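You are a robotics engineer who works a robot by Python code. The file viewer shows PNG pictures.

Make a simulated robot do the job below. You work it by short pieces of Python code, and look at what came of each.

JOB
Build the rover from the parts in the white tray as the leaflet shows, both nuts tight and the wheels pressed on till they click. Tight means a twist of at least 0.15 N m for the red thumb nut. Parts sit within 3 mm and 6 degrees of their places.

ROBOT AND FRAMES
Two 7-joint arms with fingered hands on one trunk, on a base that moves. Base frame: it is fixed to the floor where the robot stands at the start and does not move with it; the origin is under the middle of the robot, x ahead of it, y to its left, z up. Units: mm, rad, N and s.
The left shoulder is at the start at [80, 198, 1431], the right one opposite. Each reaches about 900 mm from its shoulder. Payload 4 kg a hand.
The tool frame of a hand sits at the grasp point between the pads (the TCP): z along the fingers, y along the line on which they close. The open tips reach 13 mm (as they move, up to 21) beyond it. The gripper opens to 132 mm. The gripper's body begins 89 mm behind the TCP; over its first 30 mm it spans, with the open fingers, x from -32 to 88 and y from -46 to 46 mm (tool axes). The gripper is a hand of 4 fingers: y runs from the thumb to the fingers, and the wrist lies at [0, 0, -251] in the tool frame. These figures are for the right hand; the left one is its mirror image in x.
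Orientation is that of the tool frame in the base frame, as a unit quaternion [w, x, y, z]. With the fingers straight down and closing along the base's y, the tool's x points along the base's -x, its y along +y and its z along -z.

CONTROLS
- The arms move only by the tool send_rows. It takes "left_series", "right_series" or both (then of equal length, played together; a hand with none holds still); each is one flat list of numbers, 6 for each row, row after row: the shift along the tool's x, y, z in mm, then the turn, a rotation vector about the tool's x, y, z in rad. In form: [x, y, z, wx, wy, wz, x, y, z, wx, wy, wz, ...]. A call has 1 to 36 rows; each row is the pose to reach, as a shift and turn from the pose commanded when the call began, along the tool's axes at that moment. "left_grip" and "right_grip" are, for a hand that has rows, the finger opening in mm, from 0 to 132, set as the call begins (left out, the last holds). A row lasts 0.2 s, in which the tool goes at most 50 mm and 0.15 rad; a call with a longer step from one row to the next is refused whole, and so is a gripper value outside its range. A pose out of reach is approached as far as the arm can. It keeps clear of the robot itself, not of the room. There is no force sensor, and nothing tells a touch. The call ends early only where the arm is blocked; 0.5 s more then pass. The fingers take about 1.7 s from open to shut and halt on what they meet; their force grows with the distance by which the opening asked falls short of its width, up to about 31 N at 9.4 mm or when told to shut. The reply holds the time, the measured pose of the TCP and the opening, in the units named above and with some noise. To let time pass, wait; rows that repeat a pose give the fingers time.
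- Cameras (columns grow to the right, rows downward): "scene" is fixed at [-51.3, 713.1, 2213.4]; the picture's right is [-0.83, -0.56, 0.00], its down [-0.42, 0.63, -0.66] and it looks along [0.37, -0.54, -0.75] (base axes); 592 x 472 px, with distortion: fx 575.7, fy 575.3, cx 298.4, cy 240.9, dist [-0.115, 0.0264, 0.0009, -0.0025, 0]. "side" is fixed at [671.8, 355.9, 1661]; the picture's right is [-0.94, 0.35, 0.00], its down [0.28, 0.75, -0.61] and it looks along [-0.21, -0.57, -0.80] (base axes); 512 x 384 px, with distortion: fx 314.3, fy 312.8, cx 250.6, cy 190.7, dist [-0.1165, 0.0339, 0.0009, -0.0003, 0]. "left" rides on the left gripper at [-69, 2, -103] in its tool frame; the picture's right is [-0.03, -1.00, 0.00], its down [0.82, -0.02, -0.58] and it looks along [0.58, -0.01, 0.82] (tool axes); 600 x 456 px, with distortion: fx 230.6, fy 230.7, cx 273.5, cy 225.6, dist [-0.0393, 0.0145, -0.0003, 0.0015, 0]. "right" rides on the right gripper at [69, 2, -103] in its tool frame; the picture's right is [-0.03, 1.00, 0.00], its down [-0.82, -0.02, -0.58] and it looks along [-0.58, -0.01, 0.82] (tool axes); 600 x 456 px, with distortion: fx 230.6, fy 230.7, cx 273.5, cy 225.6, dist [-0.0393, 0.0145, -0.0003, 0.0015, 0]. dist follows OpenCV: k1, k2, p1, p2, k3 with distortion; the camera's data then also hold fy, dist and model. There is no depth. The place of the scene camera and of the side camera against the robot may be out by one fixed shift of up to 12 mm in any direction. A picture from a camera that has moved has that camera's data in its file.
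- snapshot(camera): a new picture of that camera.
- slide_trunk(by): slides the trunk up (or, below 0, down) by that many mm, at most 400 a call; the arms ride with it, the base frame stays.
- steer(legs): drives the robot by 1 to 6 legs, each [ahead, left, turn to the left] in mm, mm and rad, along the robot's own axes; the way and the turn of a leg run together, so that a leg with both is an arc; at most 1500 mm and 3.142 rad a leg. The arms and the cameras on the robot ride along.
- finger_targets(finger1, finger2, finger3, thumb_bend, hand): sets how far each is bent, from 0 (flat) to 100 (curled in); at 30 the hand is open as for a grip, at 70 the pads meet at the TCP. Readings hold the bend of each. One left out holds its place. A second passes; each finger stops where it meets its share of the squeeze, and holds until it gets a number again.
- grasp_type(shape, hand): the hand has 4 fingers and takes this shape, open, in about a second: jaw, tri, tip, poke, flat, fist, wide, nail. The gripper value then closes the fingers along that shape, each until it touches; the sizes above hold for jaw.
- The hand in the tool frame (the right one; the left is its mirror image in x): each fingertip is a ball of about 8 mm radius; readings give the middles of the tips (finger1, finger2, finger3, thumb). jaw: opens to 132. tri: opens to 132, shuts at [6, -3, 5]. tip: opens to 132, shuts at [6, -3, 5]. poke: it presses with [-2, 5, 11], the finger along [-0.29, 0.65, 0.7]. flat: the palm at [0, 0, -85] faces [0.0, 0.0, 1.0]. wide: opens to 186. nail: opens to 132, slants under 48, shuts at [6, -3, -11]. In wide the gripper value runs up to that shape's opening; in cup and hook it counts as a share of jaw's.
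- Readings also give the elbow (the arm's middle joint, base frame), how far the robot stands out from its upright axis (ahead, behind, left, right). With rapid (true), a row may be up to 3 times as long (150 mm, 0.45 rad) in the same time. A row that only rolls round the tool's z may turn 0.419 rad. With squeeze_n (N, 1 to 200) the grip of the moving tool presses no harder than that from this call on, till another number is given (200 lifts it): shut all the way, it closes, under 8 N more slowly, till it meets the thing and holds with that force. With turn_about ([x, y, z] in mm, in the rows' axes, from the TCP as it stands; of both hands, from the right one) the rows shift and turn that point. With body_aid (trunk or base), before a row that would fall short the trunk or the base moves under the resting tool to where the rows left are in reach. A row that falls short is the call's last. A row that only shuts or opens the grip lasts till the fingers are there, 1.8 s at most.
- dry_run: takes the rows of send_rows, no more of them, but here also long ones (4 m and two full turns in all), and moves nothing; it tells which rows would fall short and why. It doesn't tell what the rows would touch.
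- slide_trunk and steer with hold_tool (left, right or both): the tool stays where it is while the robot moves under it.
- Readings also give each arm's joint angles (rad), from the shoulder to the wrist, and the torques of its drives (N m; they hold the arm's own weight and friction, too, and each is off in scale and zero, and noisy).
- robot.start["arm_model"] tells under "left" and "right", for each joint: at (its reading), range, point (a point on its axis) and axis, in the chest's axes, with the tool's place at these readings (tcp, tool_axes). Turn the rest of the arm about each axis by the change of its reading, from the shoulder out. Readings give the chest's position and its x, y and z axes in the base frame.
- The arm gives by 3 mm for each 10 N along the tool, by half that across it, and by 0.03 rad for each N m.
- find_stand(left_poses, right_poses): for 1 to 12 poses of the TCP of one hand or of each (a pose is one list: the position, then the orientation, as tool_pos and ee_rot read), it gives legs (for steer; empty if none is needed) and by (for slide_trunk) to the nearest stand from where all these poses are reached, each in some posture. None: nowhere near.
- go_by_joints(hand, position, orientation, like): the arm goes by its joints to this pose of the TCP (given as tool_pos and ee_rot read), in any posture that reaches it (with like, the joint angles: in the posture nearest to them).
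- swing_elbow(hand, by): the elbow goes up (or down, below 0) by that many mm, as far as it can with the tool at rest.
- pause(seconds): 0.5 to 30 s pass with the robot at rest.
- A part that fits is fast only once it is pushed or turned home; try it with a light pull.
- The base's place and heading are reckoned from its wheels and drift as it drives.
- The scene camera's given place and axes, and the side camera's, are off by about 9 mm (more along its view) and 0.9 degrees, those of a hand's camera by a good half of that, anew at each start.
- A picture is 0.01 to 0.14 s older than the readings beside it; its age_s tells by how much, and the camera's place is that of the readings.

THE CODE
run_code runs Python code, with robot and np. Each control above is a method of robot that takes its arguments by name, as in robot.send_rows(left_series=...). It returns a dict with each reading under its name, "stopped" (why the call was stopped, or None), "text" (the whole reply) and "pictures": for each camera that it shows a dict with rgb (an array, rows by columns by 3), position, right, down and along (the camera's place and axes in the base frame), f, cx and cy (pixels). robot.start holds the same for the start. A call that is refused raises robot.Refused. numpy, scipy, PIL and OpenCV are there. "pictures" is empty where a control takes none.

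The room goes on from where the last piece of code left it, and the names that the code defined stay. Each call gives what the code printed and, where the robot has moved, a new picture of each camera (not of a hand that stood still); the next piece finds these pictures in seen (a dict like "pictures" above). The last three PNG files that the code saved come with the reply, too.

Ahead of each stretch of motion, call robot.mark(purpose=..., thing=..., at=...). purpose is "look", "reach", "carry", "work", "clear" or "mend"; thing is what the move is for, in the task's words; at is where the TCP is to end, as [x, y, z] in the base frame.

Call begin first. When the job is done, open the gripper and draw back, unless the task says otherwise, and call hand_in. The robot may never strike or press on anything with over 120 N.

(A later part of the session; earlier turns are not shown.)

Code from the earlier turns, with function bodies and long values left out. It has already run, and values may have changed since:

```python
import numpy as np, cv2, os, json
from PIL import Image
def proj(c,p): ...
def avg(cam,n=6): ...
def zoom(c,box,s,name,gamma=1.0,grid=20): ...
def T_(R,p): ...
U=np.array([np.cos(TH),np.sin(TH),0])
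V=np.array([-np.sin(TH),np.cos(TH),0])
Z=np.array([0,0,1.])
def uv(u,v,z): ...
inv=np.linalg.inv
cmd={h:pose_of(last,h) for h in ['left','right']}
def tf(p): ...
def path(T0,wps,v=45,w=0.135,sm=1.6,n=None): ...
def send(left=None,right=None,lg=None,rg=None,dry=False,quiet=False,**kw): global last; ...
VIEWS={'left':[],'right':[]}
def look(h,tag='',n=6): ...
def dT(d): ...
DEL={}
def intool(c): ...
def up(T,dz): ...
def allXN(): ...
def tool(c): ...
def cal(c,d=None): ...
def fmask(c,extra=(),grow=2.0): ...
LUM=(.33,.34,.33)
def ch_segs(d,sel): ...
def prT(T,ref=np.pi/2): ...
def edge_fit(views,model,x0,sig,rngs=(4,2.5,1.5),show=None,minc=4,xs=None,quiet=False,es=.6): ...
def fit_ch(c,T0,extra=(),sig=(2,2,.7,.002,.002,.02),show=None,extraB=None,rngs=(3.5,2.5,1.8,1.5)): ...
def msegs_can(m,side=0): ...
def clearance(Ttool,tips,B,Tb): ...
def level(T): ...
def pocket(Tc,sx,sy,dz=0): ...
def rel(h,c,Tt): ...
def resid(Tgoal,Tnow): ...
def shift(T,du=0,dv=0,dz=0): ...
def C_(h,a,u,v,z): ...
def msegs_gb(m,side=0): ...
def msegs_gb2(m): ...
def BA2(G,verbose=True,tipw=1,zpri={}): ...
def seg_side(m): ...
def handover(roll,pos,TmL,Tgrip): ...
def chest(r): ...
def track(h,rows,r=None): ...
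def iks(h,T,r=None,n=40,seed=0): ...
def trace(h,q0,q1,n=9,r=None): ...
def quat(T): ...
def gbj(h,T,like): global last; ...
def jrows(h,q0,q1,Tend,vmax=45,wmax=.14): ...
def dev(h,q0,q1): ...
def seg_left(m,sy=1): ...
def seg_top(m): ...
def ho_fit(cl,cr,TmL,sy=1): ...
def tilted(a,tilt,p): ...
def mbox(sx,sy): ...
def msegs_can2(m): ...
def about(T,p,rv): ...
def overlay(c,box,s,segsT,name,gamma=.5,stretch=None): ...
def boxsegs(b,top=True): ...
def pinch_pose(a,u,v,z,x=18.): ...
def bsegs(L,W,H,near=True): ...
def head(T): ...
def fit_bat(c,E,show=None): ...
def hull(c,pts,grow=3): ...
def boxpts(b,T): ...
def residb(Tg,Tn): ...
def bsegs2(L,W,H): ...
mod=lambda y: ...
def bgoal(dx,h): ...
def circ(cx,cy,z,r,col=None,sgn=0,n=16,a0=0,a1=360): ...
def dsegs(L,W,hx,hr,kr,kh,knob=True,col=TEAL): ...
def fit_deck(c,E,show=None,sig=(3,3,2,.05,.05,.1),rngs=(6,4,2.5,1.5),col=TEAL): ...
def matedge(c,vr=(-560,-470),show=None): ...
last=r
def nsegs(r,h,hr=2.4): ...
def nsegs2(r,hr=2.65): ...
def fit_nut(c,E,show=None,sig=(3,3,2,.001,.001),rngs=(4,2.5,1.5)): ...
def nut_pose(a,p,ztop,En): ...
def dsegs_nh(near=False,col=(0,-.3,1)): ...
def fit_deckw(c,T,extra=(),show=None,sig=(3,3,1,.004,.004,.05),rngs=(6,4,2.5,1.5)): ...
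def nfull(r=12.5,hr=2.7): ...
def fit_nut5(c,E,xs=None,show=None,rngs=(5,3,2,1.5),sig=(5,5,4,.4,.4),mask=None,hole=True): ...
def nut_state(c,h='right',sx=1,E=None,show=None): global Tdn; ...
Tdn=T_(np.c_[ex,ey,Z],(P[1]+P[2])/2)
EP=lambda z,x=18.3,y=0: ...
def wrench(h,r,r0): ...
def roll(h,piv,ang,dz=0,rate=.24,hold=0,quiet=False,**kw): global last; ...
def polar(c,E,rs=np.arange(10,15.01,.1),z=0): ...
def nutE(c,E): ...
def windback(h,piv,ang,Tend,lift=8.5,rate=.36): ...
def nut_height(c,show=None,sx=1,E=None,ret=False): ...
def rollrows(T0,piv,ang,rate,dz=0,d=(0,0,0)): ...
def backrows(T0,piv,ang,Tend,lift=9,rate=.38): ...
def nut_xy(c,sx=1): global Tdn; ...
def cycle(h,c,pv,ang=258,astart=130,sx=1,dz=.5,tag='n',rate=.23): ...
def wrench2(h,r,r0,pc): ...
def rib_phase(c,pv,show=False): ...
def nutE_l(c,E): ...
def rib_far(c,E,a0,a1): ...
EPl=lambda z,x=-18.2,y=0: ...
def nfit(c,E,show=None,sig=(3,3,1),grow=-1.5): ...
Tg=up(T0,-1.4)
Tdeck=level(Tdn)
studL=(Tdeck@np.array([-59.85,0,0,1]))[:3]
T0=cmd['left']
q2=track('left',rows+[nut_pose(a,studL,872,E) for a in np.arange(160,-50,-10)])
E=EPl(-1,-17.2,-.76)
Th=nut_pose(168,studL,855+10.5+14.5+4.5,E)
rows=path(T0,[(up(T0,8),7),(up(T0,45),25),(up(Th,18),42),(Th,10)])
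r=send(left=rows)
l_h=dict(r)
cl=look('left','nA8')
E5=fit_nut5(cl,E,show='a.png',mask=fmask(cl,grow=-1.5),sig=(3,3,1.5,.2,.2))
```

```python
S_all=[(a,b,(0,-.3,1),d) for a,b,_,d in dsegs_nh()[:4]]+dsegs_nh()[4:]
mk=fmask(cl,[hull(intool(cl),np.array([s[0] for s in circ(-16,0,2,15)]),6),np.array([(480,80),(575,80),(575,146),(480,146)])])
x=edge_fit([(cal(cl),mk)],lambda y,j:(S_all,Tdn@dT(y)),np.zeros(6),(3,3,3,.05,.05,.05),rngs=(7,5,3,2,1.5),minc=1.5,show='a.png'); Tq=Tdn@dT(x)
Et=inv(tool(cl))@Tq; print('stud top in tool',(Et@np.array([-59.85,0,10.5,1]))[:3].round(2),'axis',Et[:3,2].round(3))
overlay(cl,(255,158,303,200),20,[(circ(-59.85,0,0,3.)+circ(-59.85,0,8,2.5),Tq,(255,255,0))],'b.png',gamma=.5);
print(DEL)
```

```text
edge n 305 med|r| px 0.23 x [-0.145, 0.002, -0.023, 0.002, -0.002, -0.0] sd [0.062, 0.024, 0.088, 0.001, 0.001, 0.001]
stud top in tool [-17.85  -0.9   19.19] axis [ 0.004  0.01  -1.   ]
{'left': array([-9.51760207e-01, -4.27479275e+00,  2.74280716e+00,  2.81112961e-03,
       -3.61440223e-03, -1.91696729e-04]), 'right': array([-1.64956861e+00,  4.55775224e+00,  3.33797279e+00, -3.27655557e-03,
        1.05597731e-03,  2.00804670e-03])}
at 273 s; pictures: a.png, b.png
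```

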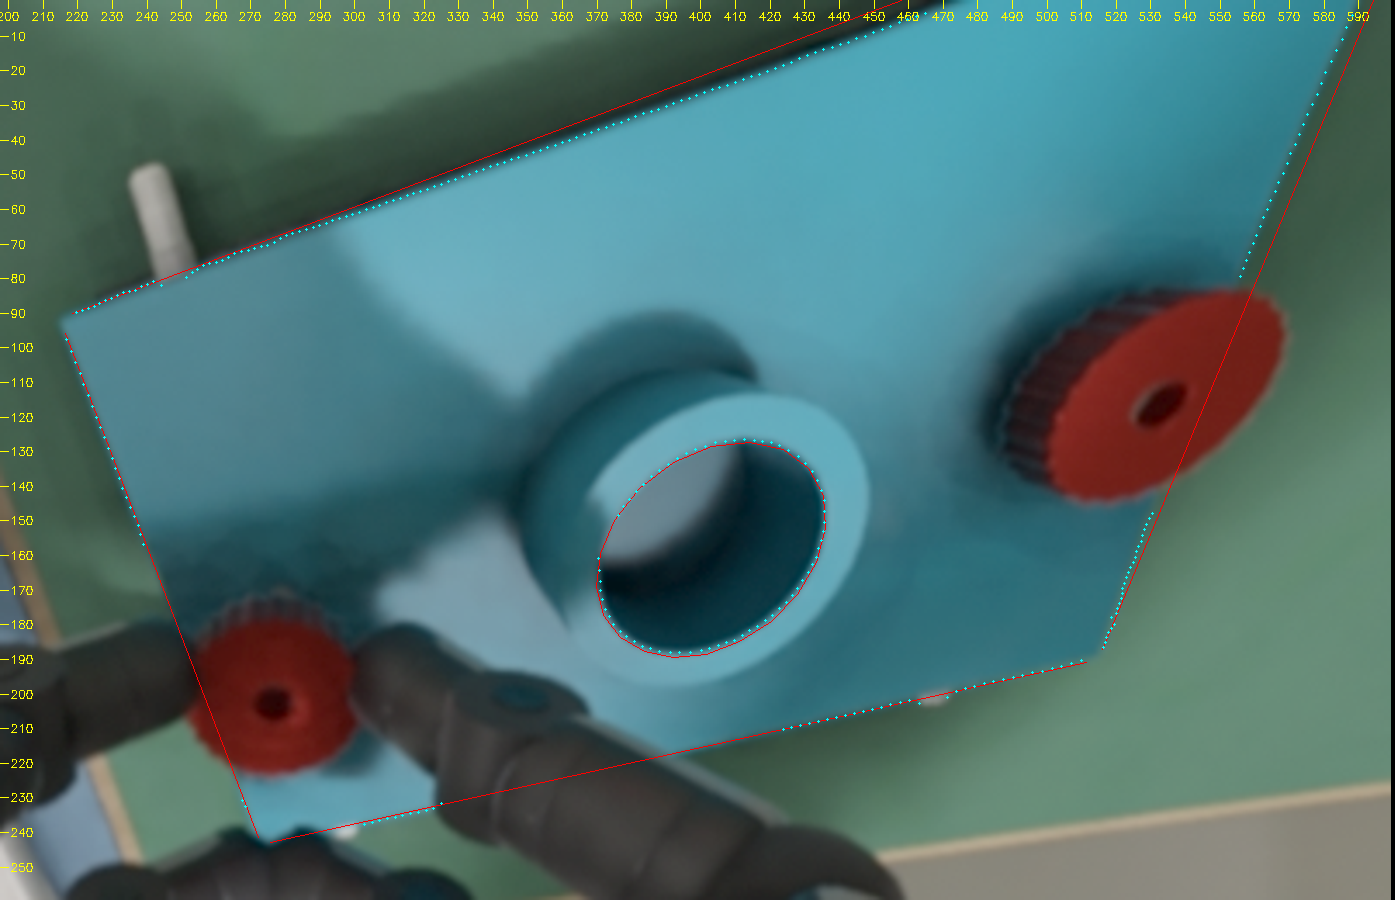

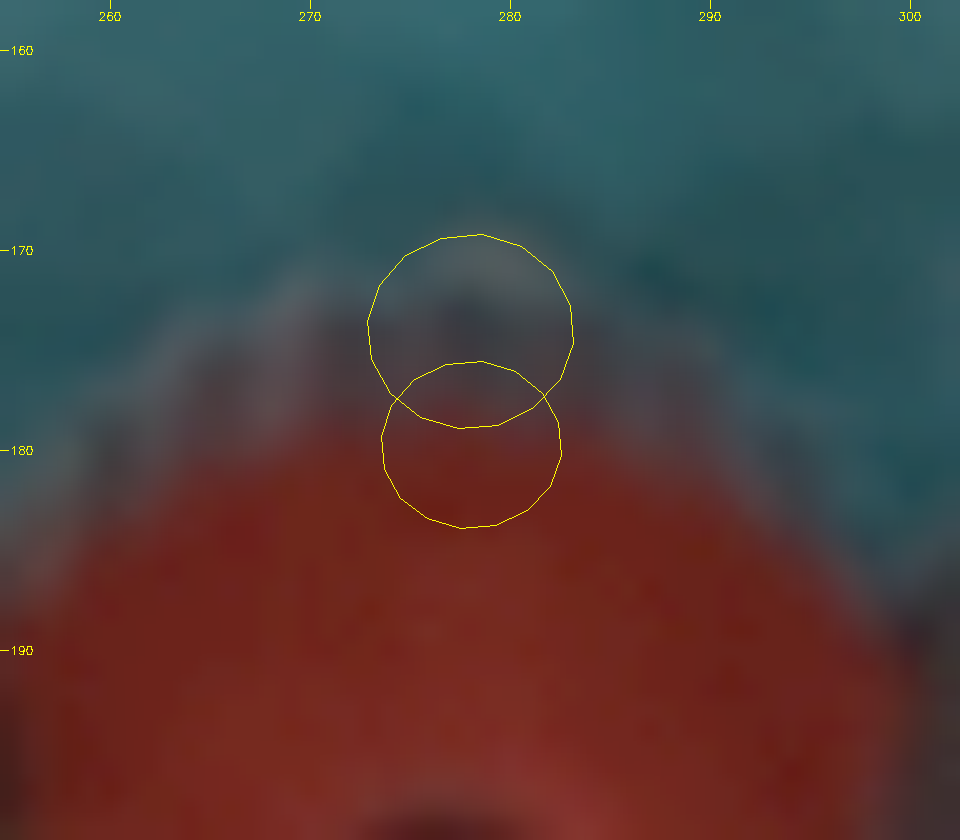

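```python
Tdn=Tq
T0=cmd['left']; Ta=T0@T_(np.eye(3),[-1.85,-.8,2]); Tg=up(Ta,-10.4)
r=send(left=[Ta,Ta]+path(Ta,[(Tg,3)])); print(r['left_fingertips']); w=wrench2('left',r,l_h,[-17,0,4])
cl=look('left','nA9')
E5=fit_nut5(cl,E5,show='a.png',mask=fmask(cl,grow=-1.5),sig=(3,3,1.5,.2,.2)); print('nut',E5[:3,3].round(2),E5[:3,2].round(3))
pv=nut_xy(cl,-1); print(pv.round(2),'in deck',(inv(Tdn)@tool(cl)@E5)[:3,3].round(2))
```

```text
left uvz [ 540.6 -384.7  871. ] meas-cmd [-0.3 -1.2 -0.1] [ 0.003  0.006 -0.003] open 13.2 q [-0.82, 0.31, 0.72, 0.44, 0.56, -1.78, 2.74] tau [-0.12, 16.29, 12.87, 7.21, -0.03, 0.07, -0.16]
t 275.0 stopped None [] trunk [-812.0, 28.0]
[[-17.9, 18.3, 4.8], [17.9, 3.9, 3.8], [18.0, -4.2, 4.3], [-19.5, -16.8, 5.2]]
  F tool [0.2 0.4 0.4] M at contact [-0.002  0.001 -0.003] dtau [-0.12, 0.37, -0.01, 0.49, 0.07, 0.09, -0.01]
edge n 51 med|r| px 0.16 x [0.219, -0.017, -0.568, 0.009, -0.039] sd [0.447, 0.087, 0.813, 0.023, 0.024]
nut [-15.93  -0.03  -0.59] [-0.038  0.031 -0.999]
edge n 262 med|r| px 0.2 x [0.473, -1.081, -0.301, -0.0, -0.0, 0.002] sd [0.063, 0.021, 0.078, 0.002, 0.001, 0.001]
[-15.34   1.34   0.11] in deck [-58.66   0.45  17.68]
at 275 s; pictures: scene, left, side, a.png
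```

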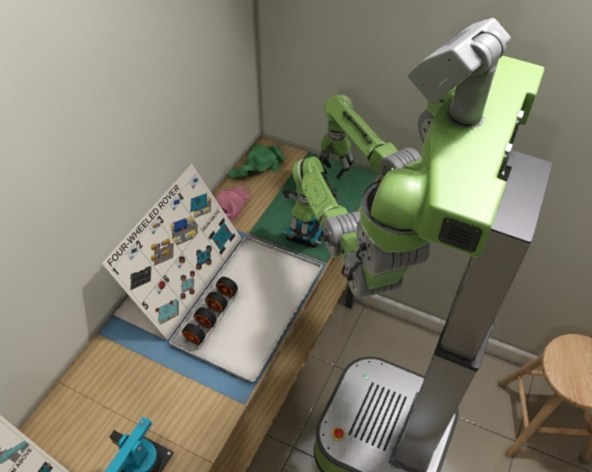

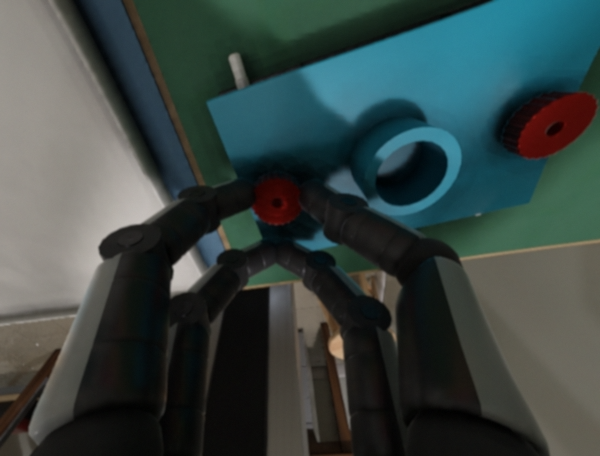

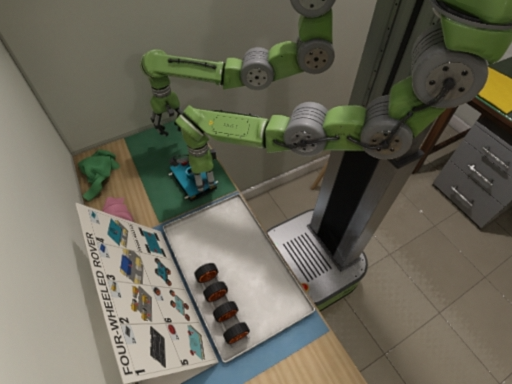

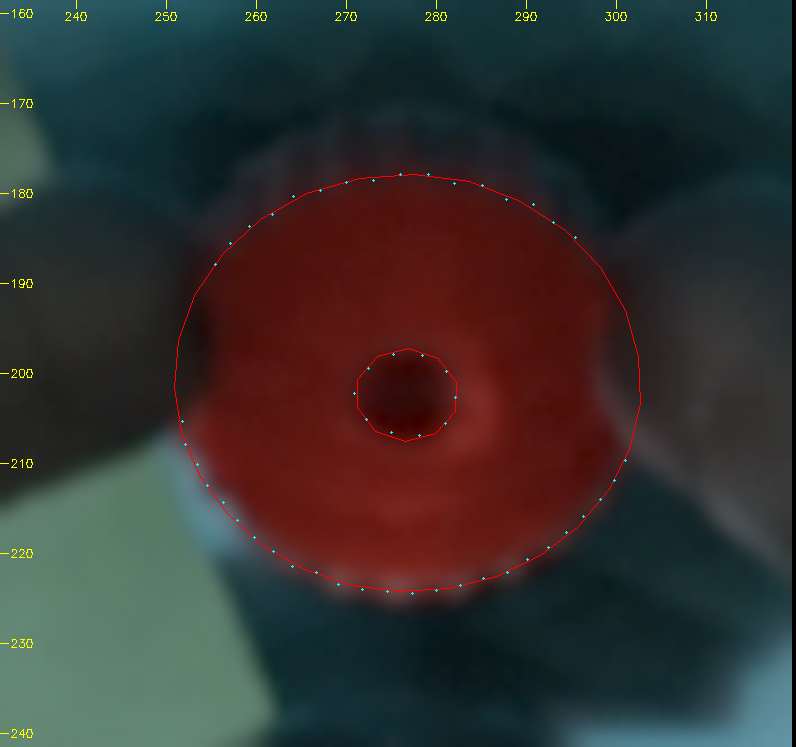

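```python
T0=cmd['left']; pw=(T0@np.array([-15.8,0.3,-0.3,1]))[:3]
robot.mark(purpose='work',thing='red thumb nut',at=up(T0,8)[:3,3].tolist())
r=send(left=[T0,T0,T0,up(T0,4),up(T0,12)],lg=32,quiet=True)
Th=nut_pose(173,pw,pw[2],EPl(17,-18.3,0.3))
r=send(left=path(cmd['left'],[Th],n=5),lg=3.5); print(r['left_fingertips']); l_h=dict(r)
cl=look('left','nA10'); pv=nut_xy(cl,-1); print(pv.round(2)); E=nfit(cl,EPl(16.5,-18.3,0.3),show='a.png'); nut_height(cl,sx=-1)
zoom(cl,(190,110,370,270),5,'b.png',gamma=.7);
```

```text
left uvz [ 538.9 -384.3  888. ] meas-cmd [ 0.6  0.3 -0.4] [ 0.003  0.008 -0.006] open 6.7 q [-0.83, 0.29, 0.73, 0.52, 0.6, -1.88, 2.87] tau [0.36, 15.73, 12.05, 6.22, -0.08, 0.06, -0.2]
t 278.7 stopped None [] trunk [-812.0, 28.0]
[[-17.1, 6.7, 5.2], [18.0, 9.7, 4.7], [17.8, -10.7, 4.5], [-19.1, -9.5, 4.9]]
edge n 300 med|r| px 0.22 x [0.049, 0.653, 0.891, -0.0, -0.001, -0.003] sd [0.06, 0.022, 0.092, 0.002, 0.001, 0.001]
[-17.94   0.81  17.71]
nut in tool [-18.84  -0.34  16.1 ]
nA10 tcp above deck 34.5 nut top 16.68 lat -0.63 scale 0.024
at 279 s; pictures: scene, left, side, a.png, b.png
```

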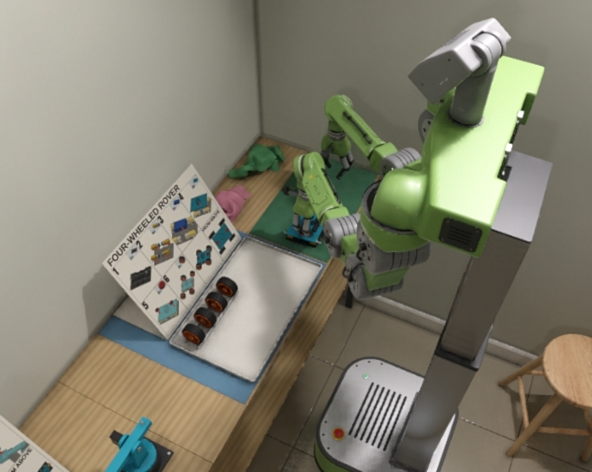

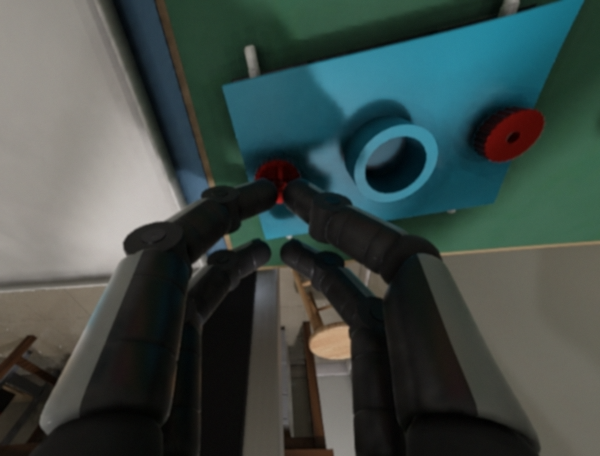

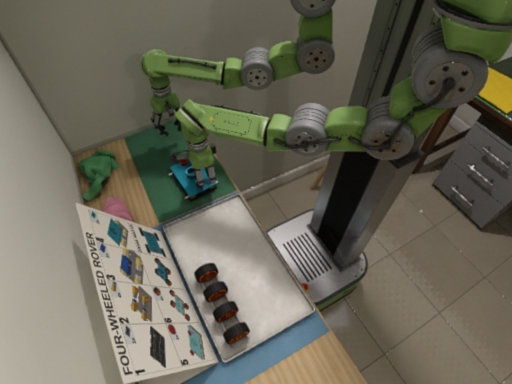

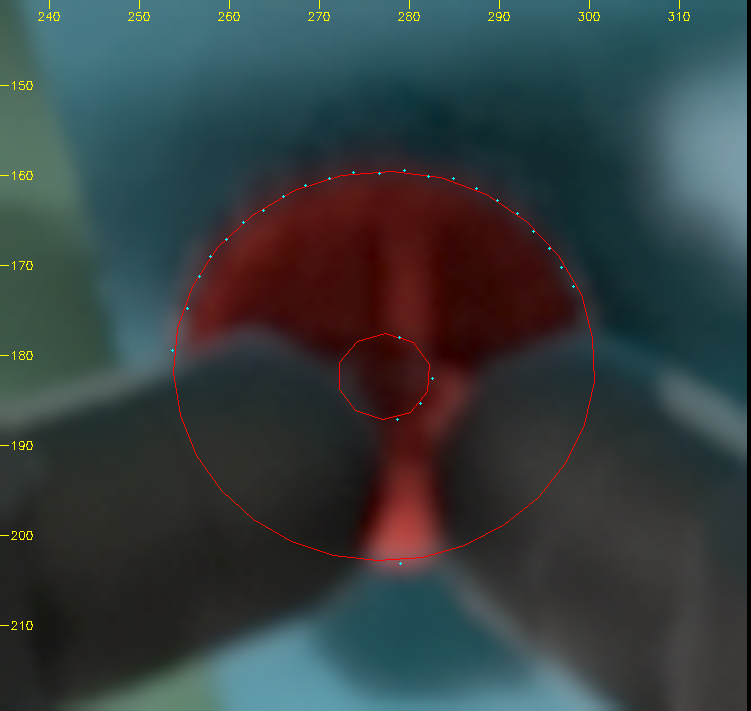

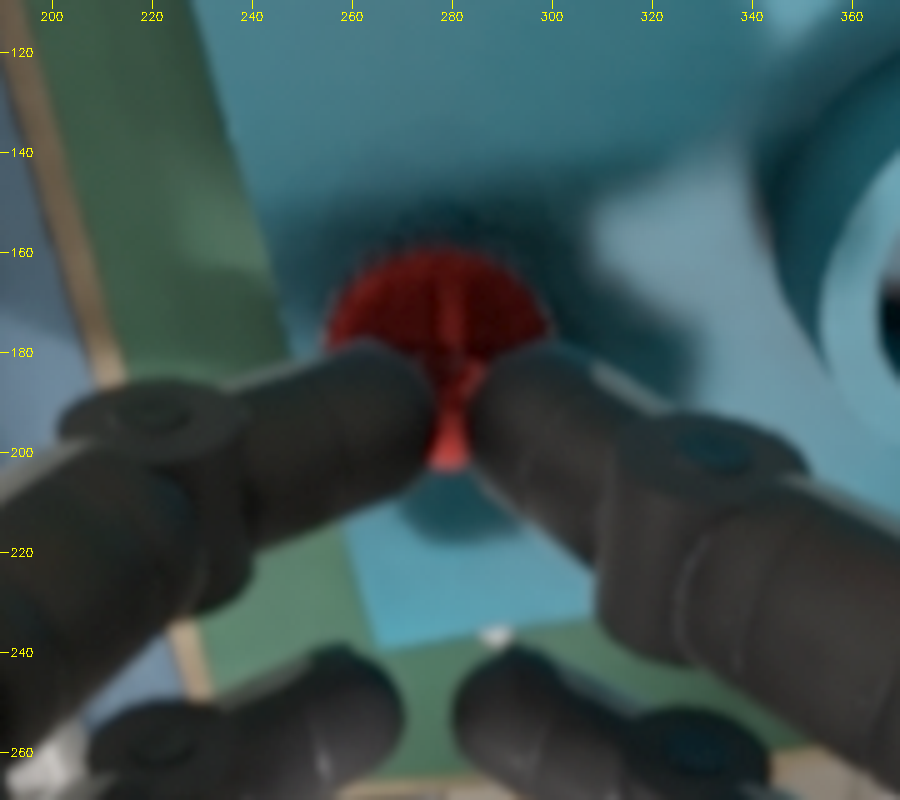

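```python
MKB=np.array([(470,70),(599,70),(599,170),(470,170)])
def nutL(c):
    global Tdn
    ex=[hull(intool(c),np.array([s[0] for s in circ(-18.3,0,8,15)]),6),hull(cal(c),np.array([(Tdn@np.r_[s[0],1])[:3] for s in circ(60,0,15,14)+circ(60,0,5,14)]),3)]
    x=edge_fit([(cal(c),fmask(c,ex))],lambda y,j:(S_all,Tdn@dT(y)),np.zeros(6),(3,3,2,.005,.005,.05),rngs=(6,4,2.5,1.5),minc=1.5,quiet=True); Tdn=Tdn@dT(x)
    return (inv(tool(c))@Tdn@np.array([-59.2,0.2,17,1]))[:3]
def cycleL(pv,ang=209,dz=.45,tag='nAc',lift=10.5):
    T0=cmd['left']; tips=np.array(last['left_fingertips']); mid=(tips[0]+tips[3])/2
    R1=rollrows(T0,pv,np.radians(ang),.25,dz=dz)
    Te=T0@T_(np.eye(3),[np.clip(.7*(pv[0]+18.3),-2,2),np.clip(.7*(pv[1]-0),-2,2),dz])
    r=send(left=R1+[R1[-1]]+backrows(R1[-1],pv,np.radians(ang),Te,lift=lift,rate=.41),rapid=True,quiet=True)
    c=look('left',tag); p2=nutL(c); z=nut_height(c,sx=-1); wrench2('left',r,l_h,[-18,0,10])
    print('  nut',p2.round(1),'tips',r['left_fingertips'][0],r['left_fingertips'][3],'q',np.round(r['left_joint angles'],2).tolist(),'deck',tf(Tdn[:3,3]).round(1),round(head(Tdn),1),'t',r['time'])
    return c,p2,z
pv=nutL(cl); print(pv.round(2))
T0=cmd['left']; Tg=T0@T_(np.eye(3),[pv[0]+18.3,pv[1]+.5,pv[2]-.6-6.5])
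r=send(left=path(T0,[(Tg,4)])); print(r['left_fingertips']); wrench2('left',r,l_h,[-18,0,10])
cl=look('left','nA11'); pv=nutL(cl); print(pv.round(2)); hA=[nut_height(cl,sx=-1)]
for k in range(2):
    cl,pv,z=cycleL(pv,tag='nAc%d'%k); hA.append(z)
    if abs(pv[0]+18.3)>2.8 or abs(pv[1])>2.8: break
Image.fromarray(np.hstack([zoom(c,(240,140,315,225),6,None,gamma=.6,grid=10) for c in VIEWS['left'][-3:]])).save('b.png')
```

```text
[-18.03  -0.07  17.64]
left uvz [ 537.9 -385.1  881.8] meas-cmd [-0.1 -1.1  3.9] [-0.002 -0.002  0.   ] open 4.1 q [-0.83, 0.3, 0.71, 0.52, 0.58, -1.85, 2.86] tau [0.9, 12.32, 9.42, 4.87, -0.39, 0.35, -0.16]
t 280.2 stopped None [] trunk [-812.0, 28.0]
[[-17.9, 8.6, 5.6], [18.3, 10.7, 5.5], [18.0, -10.0, 5.3], [-18.4, -9.0, 5.2]]
  F tool [ 2.6  0.6 -7.6] M at contact [0.003 0.015 0.05 ] dtau [0.54, -3.41, -2.63, -1.35, -0.31, 0.29, 0.04]
[-18.28  -0.2   12.37]
nA11 tcp above deck 28.63 nut top 17.03 lat -1.01 scale 0.016
nAc0 tcp above deck 26.79 nut top 16.67 lat -0.97 scale 0.025
  F tool [ 0.2 -0.9 -4.2] M at contact [-0.009  0.001  0.085] dtau [0.61, -3.06, -1.21, -1.59, -0.15, -0.1, 0.1]
  nut [-17.2   2.2  10. ] tips [-18.0, 5.8, 3.3] [-20.0, -8.2, 3.5] q [-0.83, 0.29, 0.78, 0.42, 0.56, -1.8, 2.84] deck [ 561.6 -444.8  854.5] 275.5 t 287.3
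nAc1 tcp above deck 28.07 nut top 16.31 lat -0.95 scale 0.014
  F tool [ 0.6  2.3 -7.6] M at contact [0.032 0.035 0.056] dtau [-1.27, -3.43, -2.89, -1.44, 0.2, 0.49, 0.02]
  nut [-18.9  -2.2  11.7] tips [-18.1, 10.7, 5.9] [-18.4, -9.8, 5.3] q [-0.83, 0.28, 0.92, 0.23, 0.52, -1.71, 2.8] deck [ 561.4 -444.9  853.8] 275.5 t 293.9
at 294 s; pictures: scene, left, side, b.png
```

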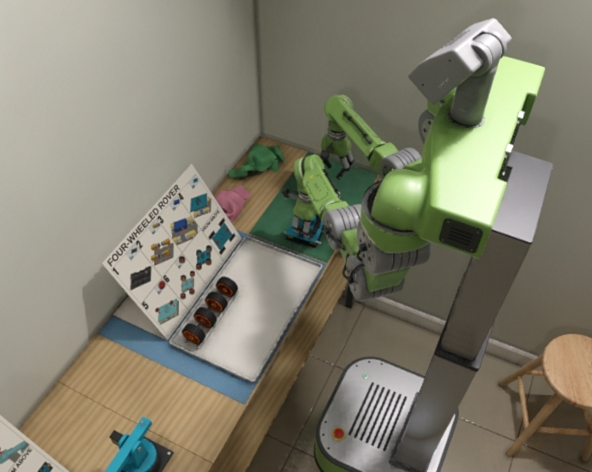

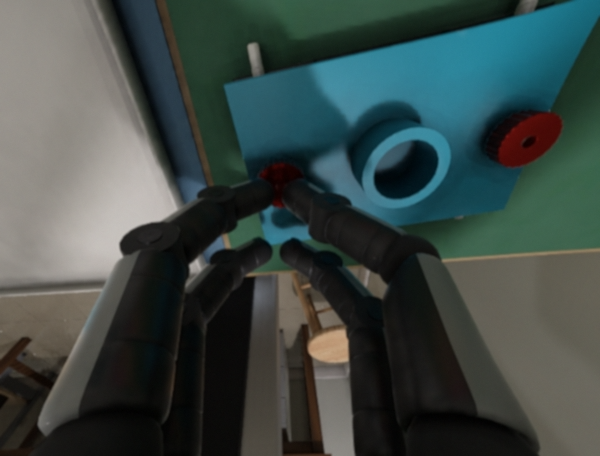

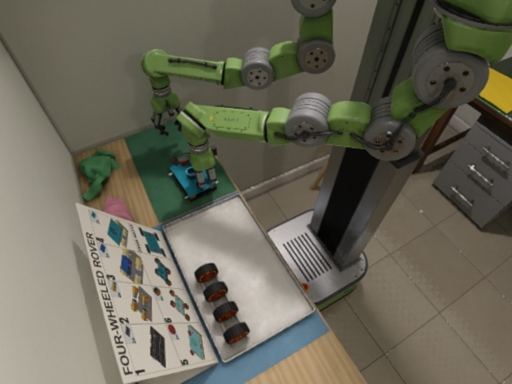

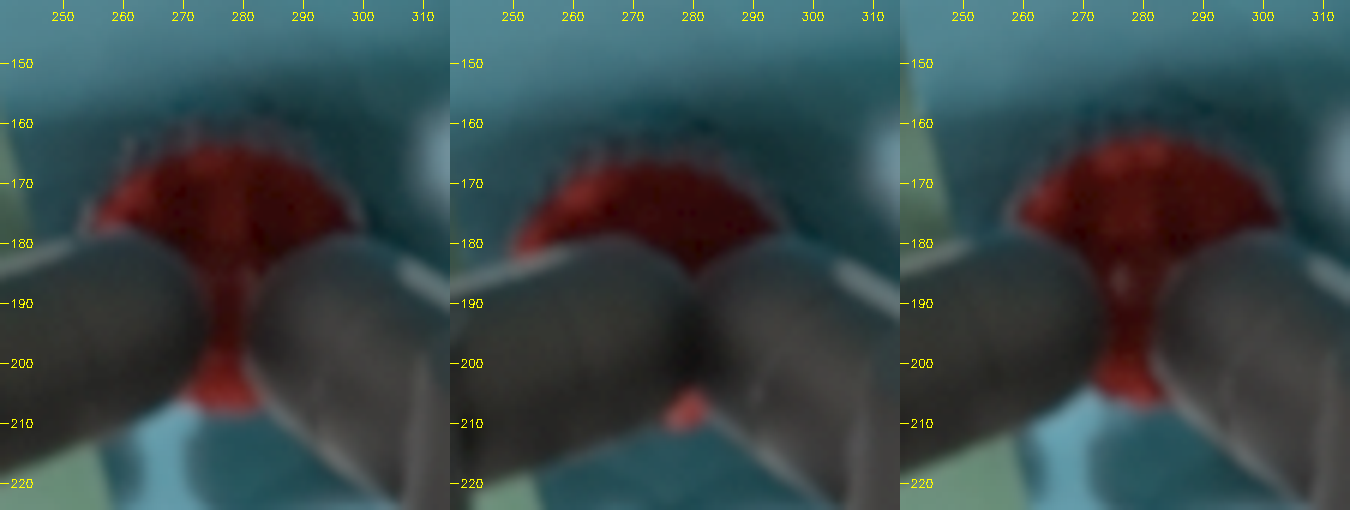

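```python
VV={c['tag']:c for c in VIEWS['right']}
sd=avg('side',8); sc=avg('scene',8)
Image.fromarray(np.hstack([zoom(VV['bat1'],(155,240,255,400),5.5,None,grid=10,gamma=.7),zoom(VV['dk1'],(0,80,150,280),4.4,None,grid=10,gamma=.7)])).save('a.png')
Image.fromarray(np.hstack([zoom(sd,(180,250,265,360),8,None,grid=10,gamma=.7),zoom(sc,(170,260,255,370),8,None,grid=10,gamma=.7)])).save('b.png')
ims=[]
for c in VIEWS['left']:
    p=proj(cal(c),uv(659,-10,860))[0]; d=uv(659,-10,860)-cal(c)['position']; print(c['tag'],p.round(0),np.linalg.norm(d).round(0),(d@cal(c)['along']>0),tf(cal(c)['position']).round(0))
```

```text
start [359. 104.] 277.0 True [ 702.   71. 1121.]
stand [253. 192.] 296.0 True [ 794.  -33. 1123.]
m2a [ 436. -192.] 192.0 True [ 632. -103. 1025.]
m2b [ 4585. -8401.] 129.0 True [ 635. -103.  946.]
m2c [ 489. -272.] 197.0 True [ 624. -115. 1024.]
m2d [511. 107.] 288.0 True [ 463.  -21. 1070.]
leaf [536. 582.] 246.0 True [ 641.   11. 1104.]
ho1 [  9. 270.] 189.0 False [517. -94. 953.]
ho2 [ 13. 274.] 190.0 False [518. -94. 955.]
m1a [ 84. 148.] 205.0 True [ 528.   26. 1014.]
m1b [-21. 198.] 161.0 True [527.  25. 946.]
ho4 [-13678.  20249.] 253.0 True [ 522.  -94. 1056.]
ho5 [-13214.  19593.] 253.0 True [ 522.  -94. 1055.]
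nA1 [-358. -319.] 239.0 True [ 488.   56. 1013.]
nA2 [-370. -334.] 240.0 True [ 488.   58. 1014.]
nA3 [-8583. -5788.] 215.0 True [482.  58. 961.]
nA4 [-14949.  -9796.] 214.0 True [481.  58. 956.]
nA5 [-13980.  -9629.] 198.0 True [496.  56. 953.]
nA6 [-45652. -29406.] 197.0 True [493.  56. 943.]
nA7 [-54306. -34534.] 196.0 True [493.  56. 941.]
nA8 [-1658.   -34.] 405.0 True [ 610. -394.  982.]
nA9 [-2482.   -83.] 404.0 True [ 611. -397.  969.]
nA10 [-3144.  -505.] 405.0 True [ 610. -391.  987.]
nA11 [-4431.  -757.] 403.0 True [ 609. -391.  981.]
nAc0 [-4643.  -795.] 403.0 True [ 609. -392.  979.]
nAc1 [-4633.  -833.] 399.0 True [ 608. -387.  980.]
at 294 s; pictures: a.png, b.png
```

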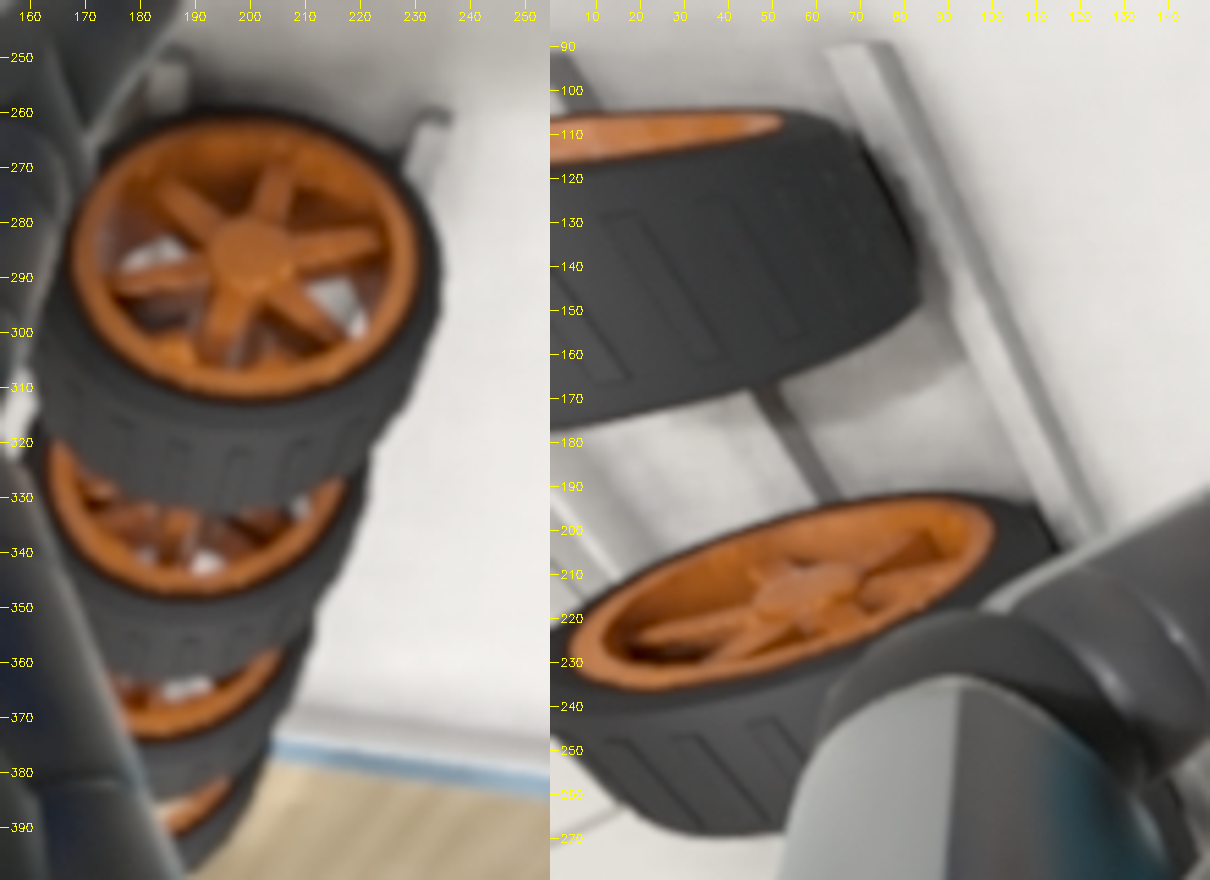

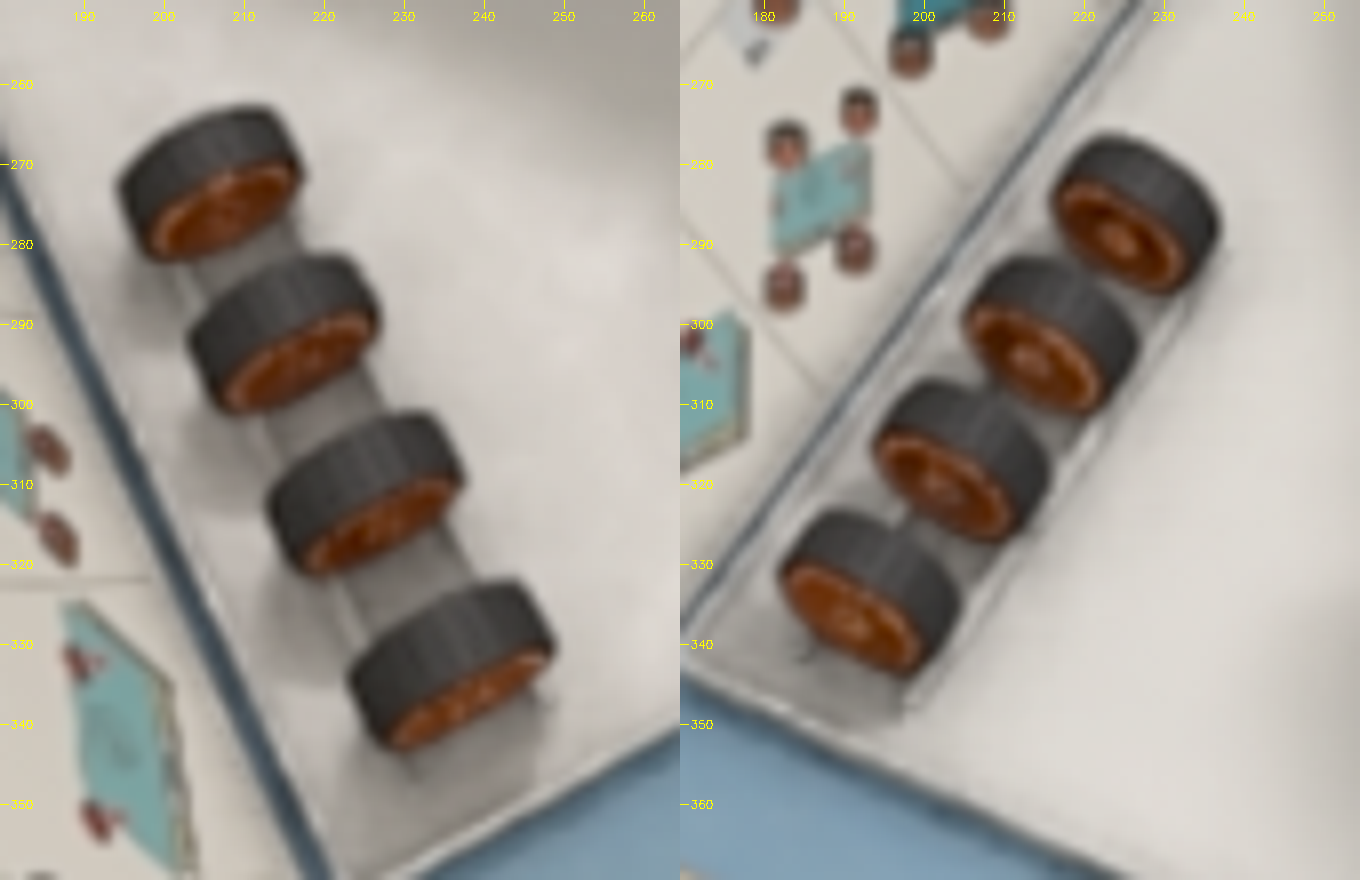

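```python
VL={c['tag']:c for c in VIEWS['left']}
def crop_on(c,p,R,px=440,gamma=.7):
    cc=cal(c); q=proj(cc,p)[0]; d=np.linalg.norm(p-cc['position']); r=int(R/d*260)+4
    return zoom(c,(int(q[0])-r,int(q[1])-r,int(q[0])+r,int(q[1])+r),px/(2*r),None,gamma=gamma,grid=10)[:px-2,:px-2]
ims=[crop_on(VL[t],uv(659,v,860),R) for t,v,R in [('start',-60,70),('stand',0,110),('m2d',-10,120),('m1a',0,110),('m1b',-20,100)]]+[crop_on(VV['ov1'],uv(659,-60,860),90)]
Image.fromarray(np.vstack([np.hstack(ims[:3]),np.hstack(ims[3:])])).save('a.png')
for c in VIEWS['right']:
    cc=cal(c); p=proj(cc,uv(659,-95,860))[0]; d=uv(659,-95,860)-cc['position']
    if 20<p[0]<580 and 20<p[1]<420 and d@cc['along']>0 and np.linalg.norm(d)<330: print(c['tag'],p.round(0),np.linalg.norm(d).round(0),tf(cc['position']).round(0))
```

```text
m4a [134. 291.] 276.0 [ 505. -270. 1009.]
m4b [111. 325.] 255.0 [ 506. -268.  970.]
m4c [ 98. 349.] 247.0 [ 508. -268.  950.]
m4d [ 99. 349.] 247.0 [ 508. -268.  950.]
m3a [141. 332.] 256.0 [ 555. -301.  971.]
m3b [128. 357.] 250.0 [ 556. -304.  949.]
m3c [127. 357.] 250.0 [ 555. -304.  950.]
m3d [127. 360.] 249.0 [ 556. -304.  948.]
ho2 [160. 247.] 324.0 [ 477. -318. 1009.]
ho3 [160. 247.] 324.0 [ 477. -318. 1009.]
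ho5 [170. 243.] 325.0 [ 469. -316. 1005.]
ho6 [169. 241.] 322.0 [ 474. -315. 1005.]
bat1 [200. 293.] 226.0 [ 653. -277.  994.]
bat2 [174. 335.] 203.0 [ 657. -277.  951.]
bat3 [169. 336.] 201.0 [ 654. -275.  949.]
bat3 [169. 336.] 201.0 [ 654. -275.  949.]
bat4 [180. 309.] 212.0 [ 654. -275.  972.]
nB1 [154. 290.] 206.0 [ 564. -236.  976.]
nB2 [129. 307.] 177.0 [ 564. -217.  946.]
nB3 [129. 307.] 177.0 [ 564. -217.  946.]
at 294 s; pictures: a.png
```

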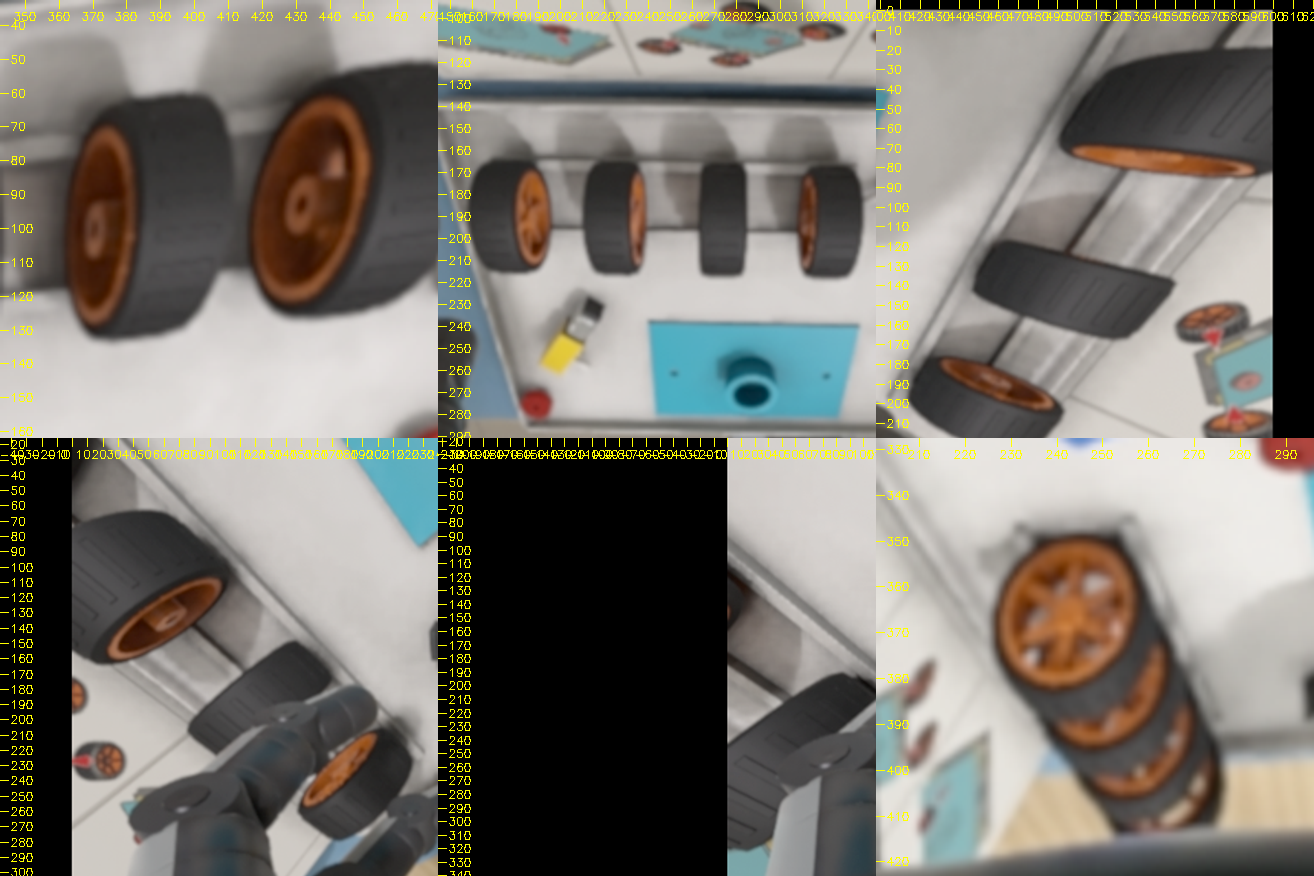

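```python
ORG=(1,-.3,-.7)
def wheel_sil(cc,T,prof,n=72):
    """silhouette of a surface of revolution (axis = local z) as 3D segments"""
    an=np.radians(np.arange(n)*360/n); P=np.concatenate([np.c_[r*np.cos(an),r*np.sin(an),np.full(n,z)] for z,r in prof]); px=proj(cc,P@T[:3,:3].T+T[:3,3])
    d=(P@T[:3,:3].T+T[:3,3]-cc['position']); q=np.c_[d@cc['right'],d@cc['down']]/(d@cc['along'])[:,None]
    from scipy.spatial import ConvexHull
    return ConvexHull(q).vertices
def wsegs(idx,prof,n=72):
    an=np.radians(np.arange(n)*360/n); P=np.concatenate([np.c_[r*np.cos(an),r*np.sin(an),np.full(n,z)] for z,r in prof]); S=[]
    for a,b in zip(idx,np.roll(idx,-1)):
        m=(P[a]+P[b])/2; S.append((P[a],P[b],LUM,tuple(m/np.linalg.norm(m))))
    return S
def Twheel(u,v,z): return T_(np.c_[Z,U*-1 if False else np.cross(V,Z),V],uv(u,v,z))   # local z = +v (toward the rover), x up
print(np.linalg.det(Twheel(0,0,0)[:3,:3]))
prof=lambda R,t,w,rs:[(-w/2,rs),(-t,R),(t,R),(w/2,rs)]
W0=[(659,-95),(659,-37),(659,21),(659,80)]
def wfit(views,k,y0,sig,show=None,rngs=(5,3,2,1.5)):
    idx=[wheel_sil(cal(c),Twheel(*y0[:3]),prof(*y0[3:7])) for c in views]
    def model(y,j):
        T=Twheel(*y[:3]); side=np.sign((cal(views[j])['position']-T[:3,3])@V)
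        return wsegs(idx[j],prof(*y[3:7]))+circ(0,0,side*y[5]/2,y[7],ORG,-1,36),T
    return edge_fit([(cal(c),fmask(c)) for c in views],model,y0,sig,rngs=rngs,show=show,minc=3)
y=wfit([VV['bat1'],VV['dk1'],VL['m2d'],VL['stand']],0,[659,-95,860.5,32.5,9,26,29,27],[3,3,2,1.5,2,2,2,2],show='a.png',rngs=(6,4,3))
y=wfit([VV['bat1'],VV['dk1'],VL['m2d'],VL['stand']],0,y,[3,3,2,1.5,2,2,2,2],show='a.png'); WG=y[3:]
for k in (1,2,3):
    yk=wfit([VL['stand'],VL['m1a'] if k==1 else VL['m2d']] if k<3 else [VL['stand']],k,[y[0],W0[k][1],y[2],*WG],[2,4,.7,.01,.01,.01,.01,.01])
```

```text
0.9999999999999999
edge n 413 med|r| px 0.44 x [661.319, -95.842, 861.48, 32.882, 8.771, 24.476, 30.763, 26.424] sd [0.081, 0.034, 0.084, 0.095, 0.295, 0.082, 0.137, 0.1]
edge n 390 med|r| px 0.35 x [661.433, -95.887, 861.609, 32.668, 8.639, 24.354, 30.946, 26.507] sd [0.096, 0.042, 0.101, 0.129, 0.452, 0.095, 0.14, 0.117]
edge n 218 med|r| px 0.33 x [661.086, -35.425, 860.024, 32.666, 8.639, 24.355, 30.946, 26.507] sd [0.128, 0.064, 0.179, 0.01, 0.01, 0.01, 0.01, 0.01]
edge n 264 med|r| px 0.33 x [661.413, 23.813, 861.526, 32.668, 8.639, 24.355, 30.946, 26.507] sd [0.162, 0.048, 0.208, 0.01, 0.01, 0.01, 0.01, 0.01]
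edge n 122 med|r| px 0.25 x [659.811, 84.621, 860.174, 32.667, 8.639, 24.353, 30.945, 26.507] sd [0.3, 0.258, 0.543, 0.01, 0.01, 0.01, 0.01, 0.01]
at 294 s; pictures: a.png
```

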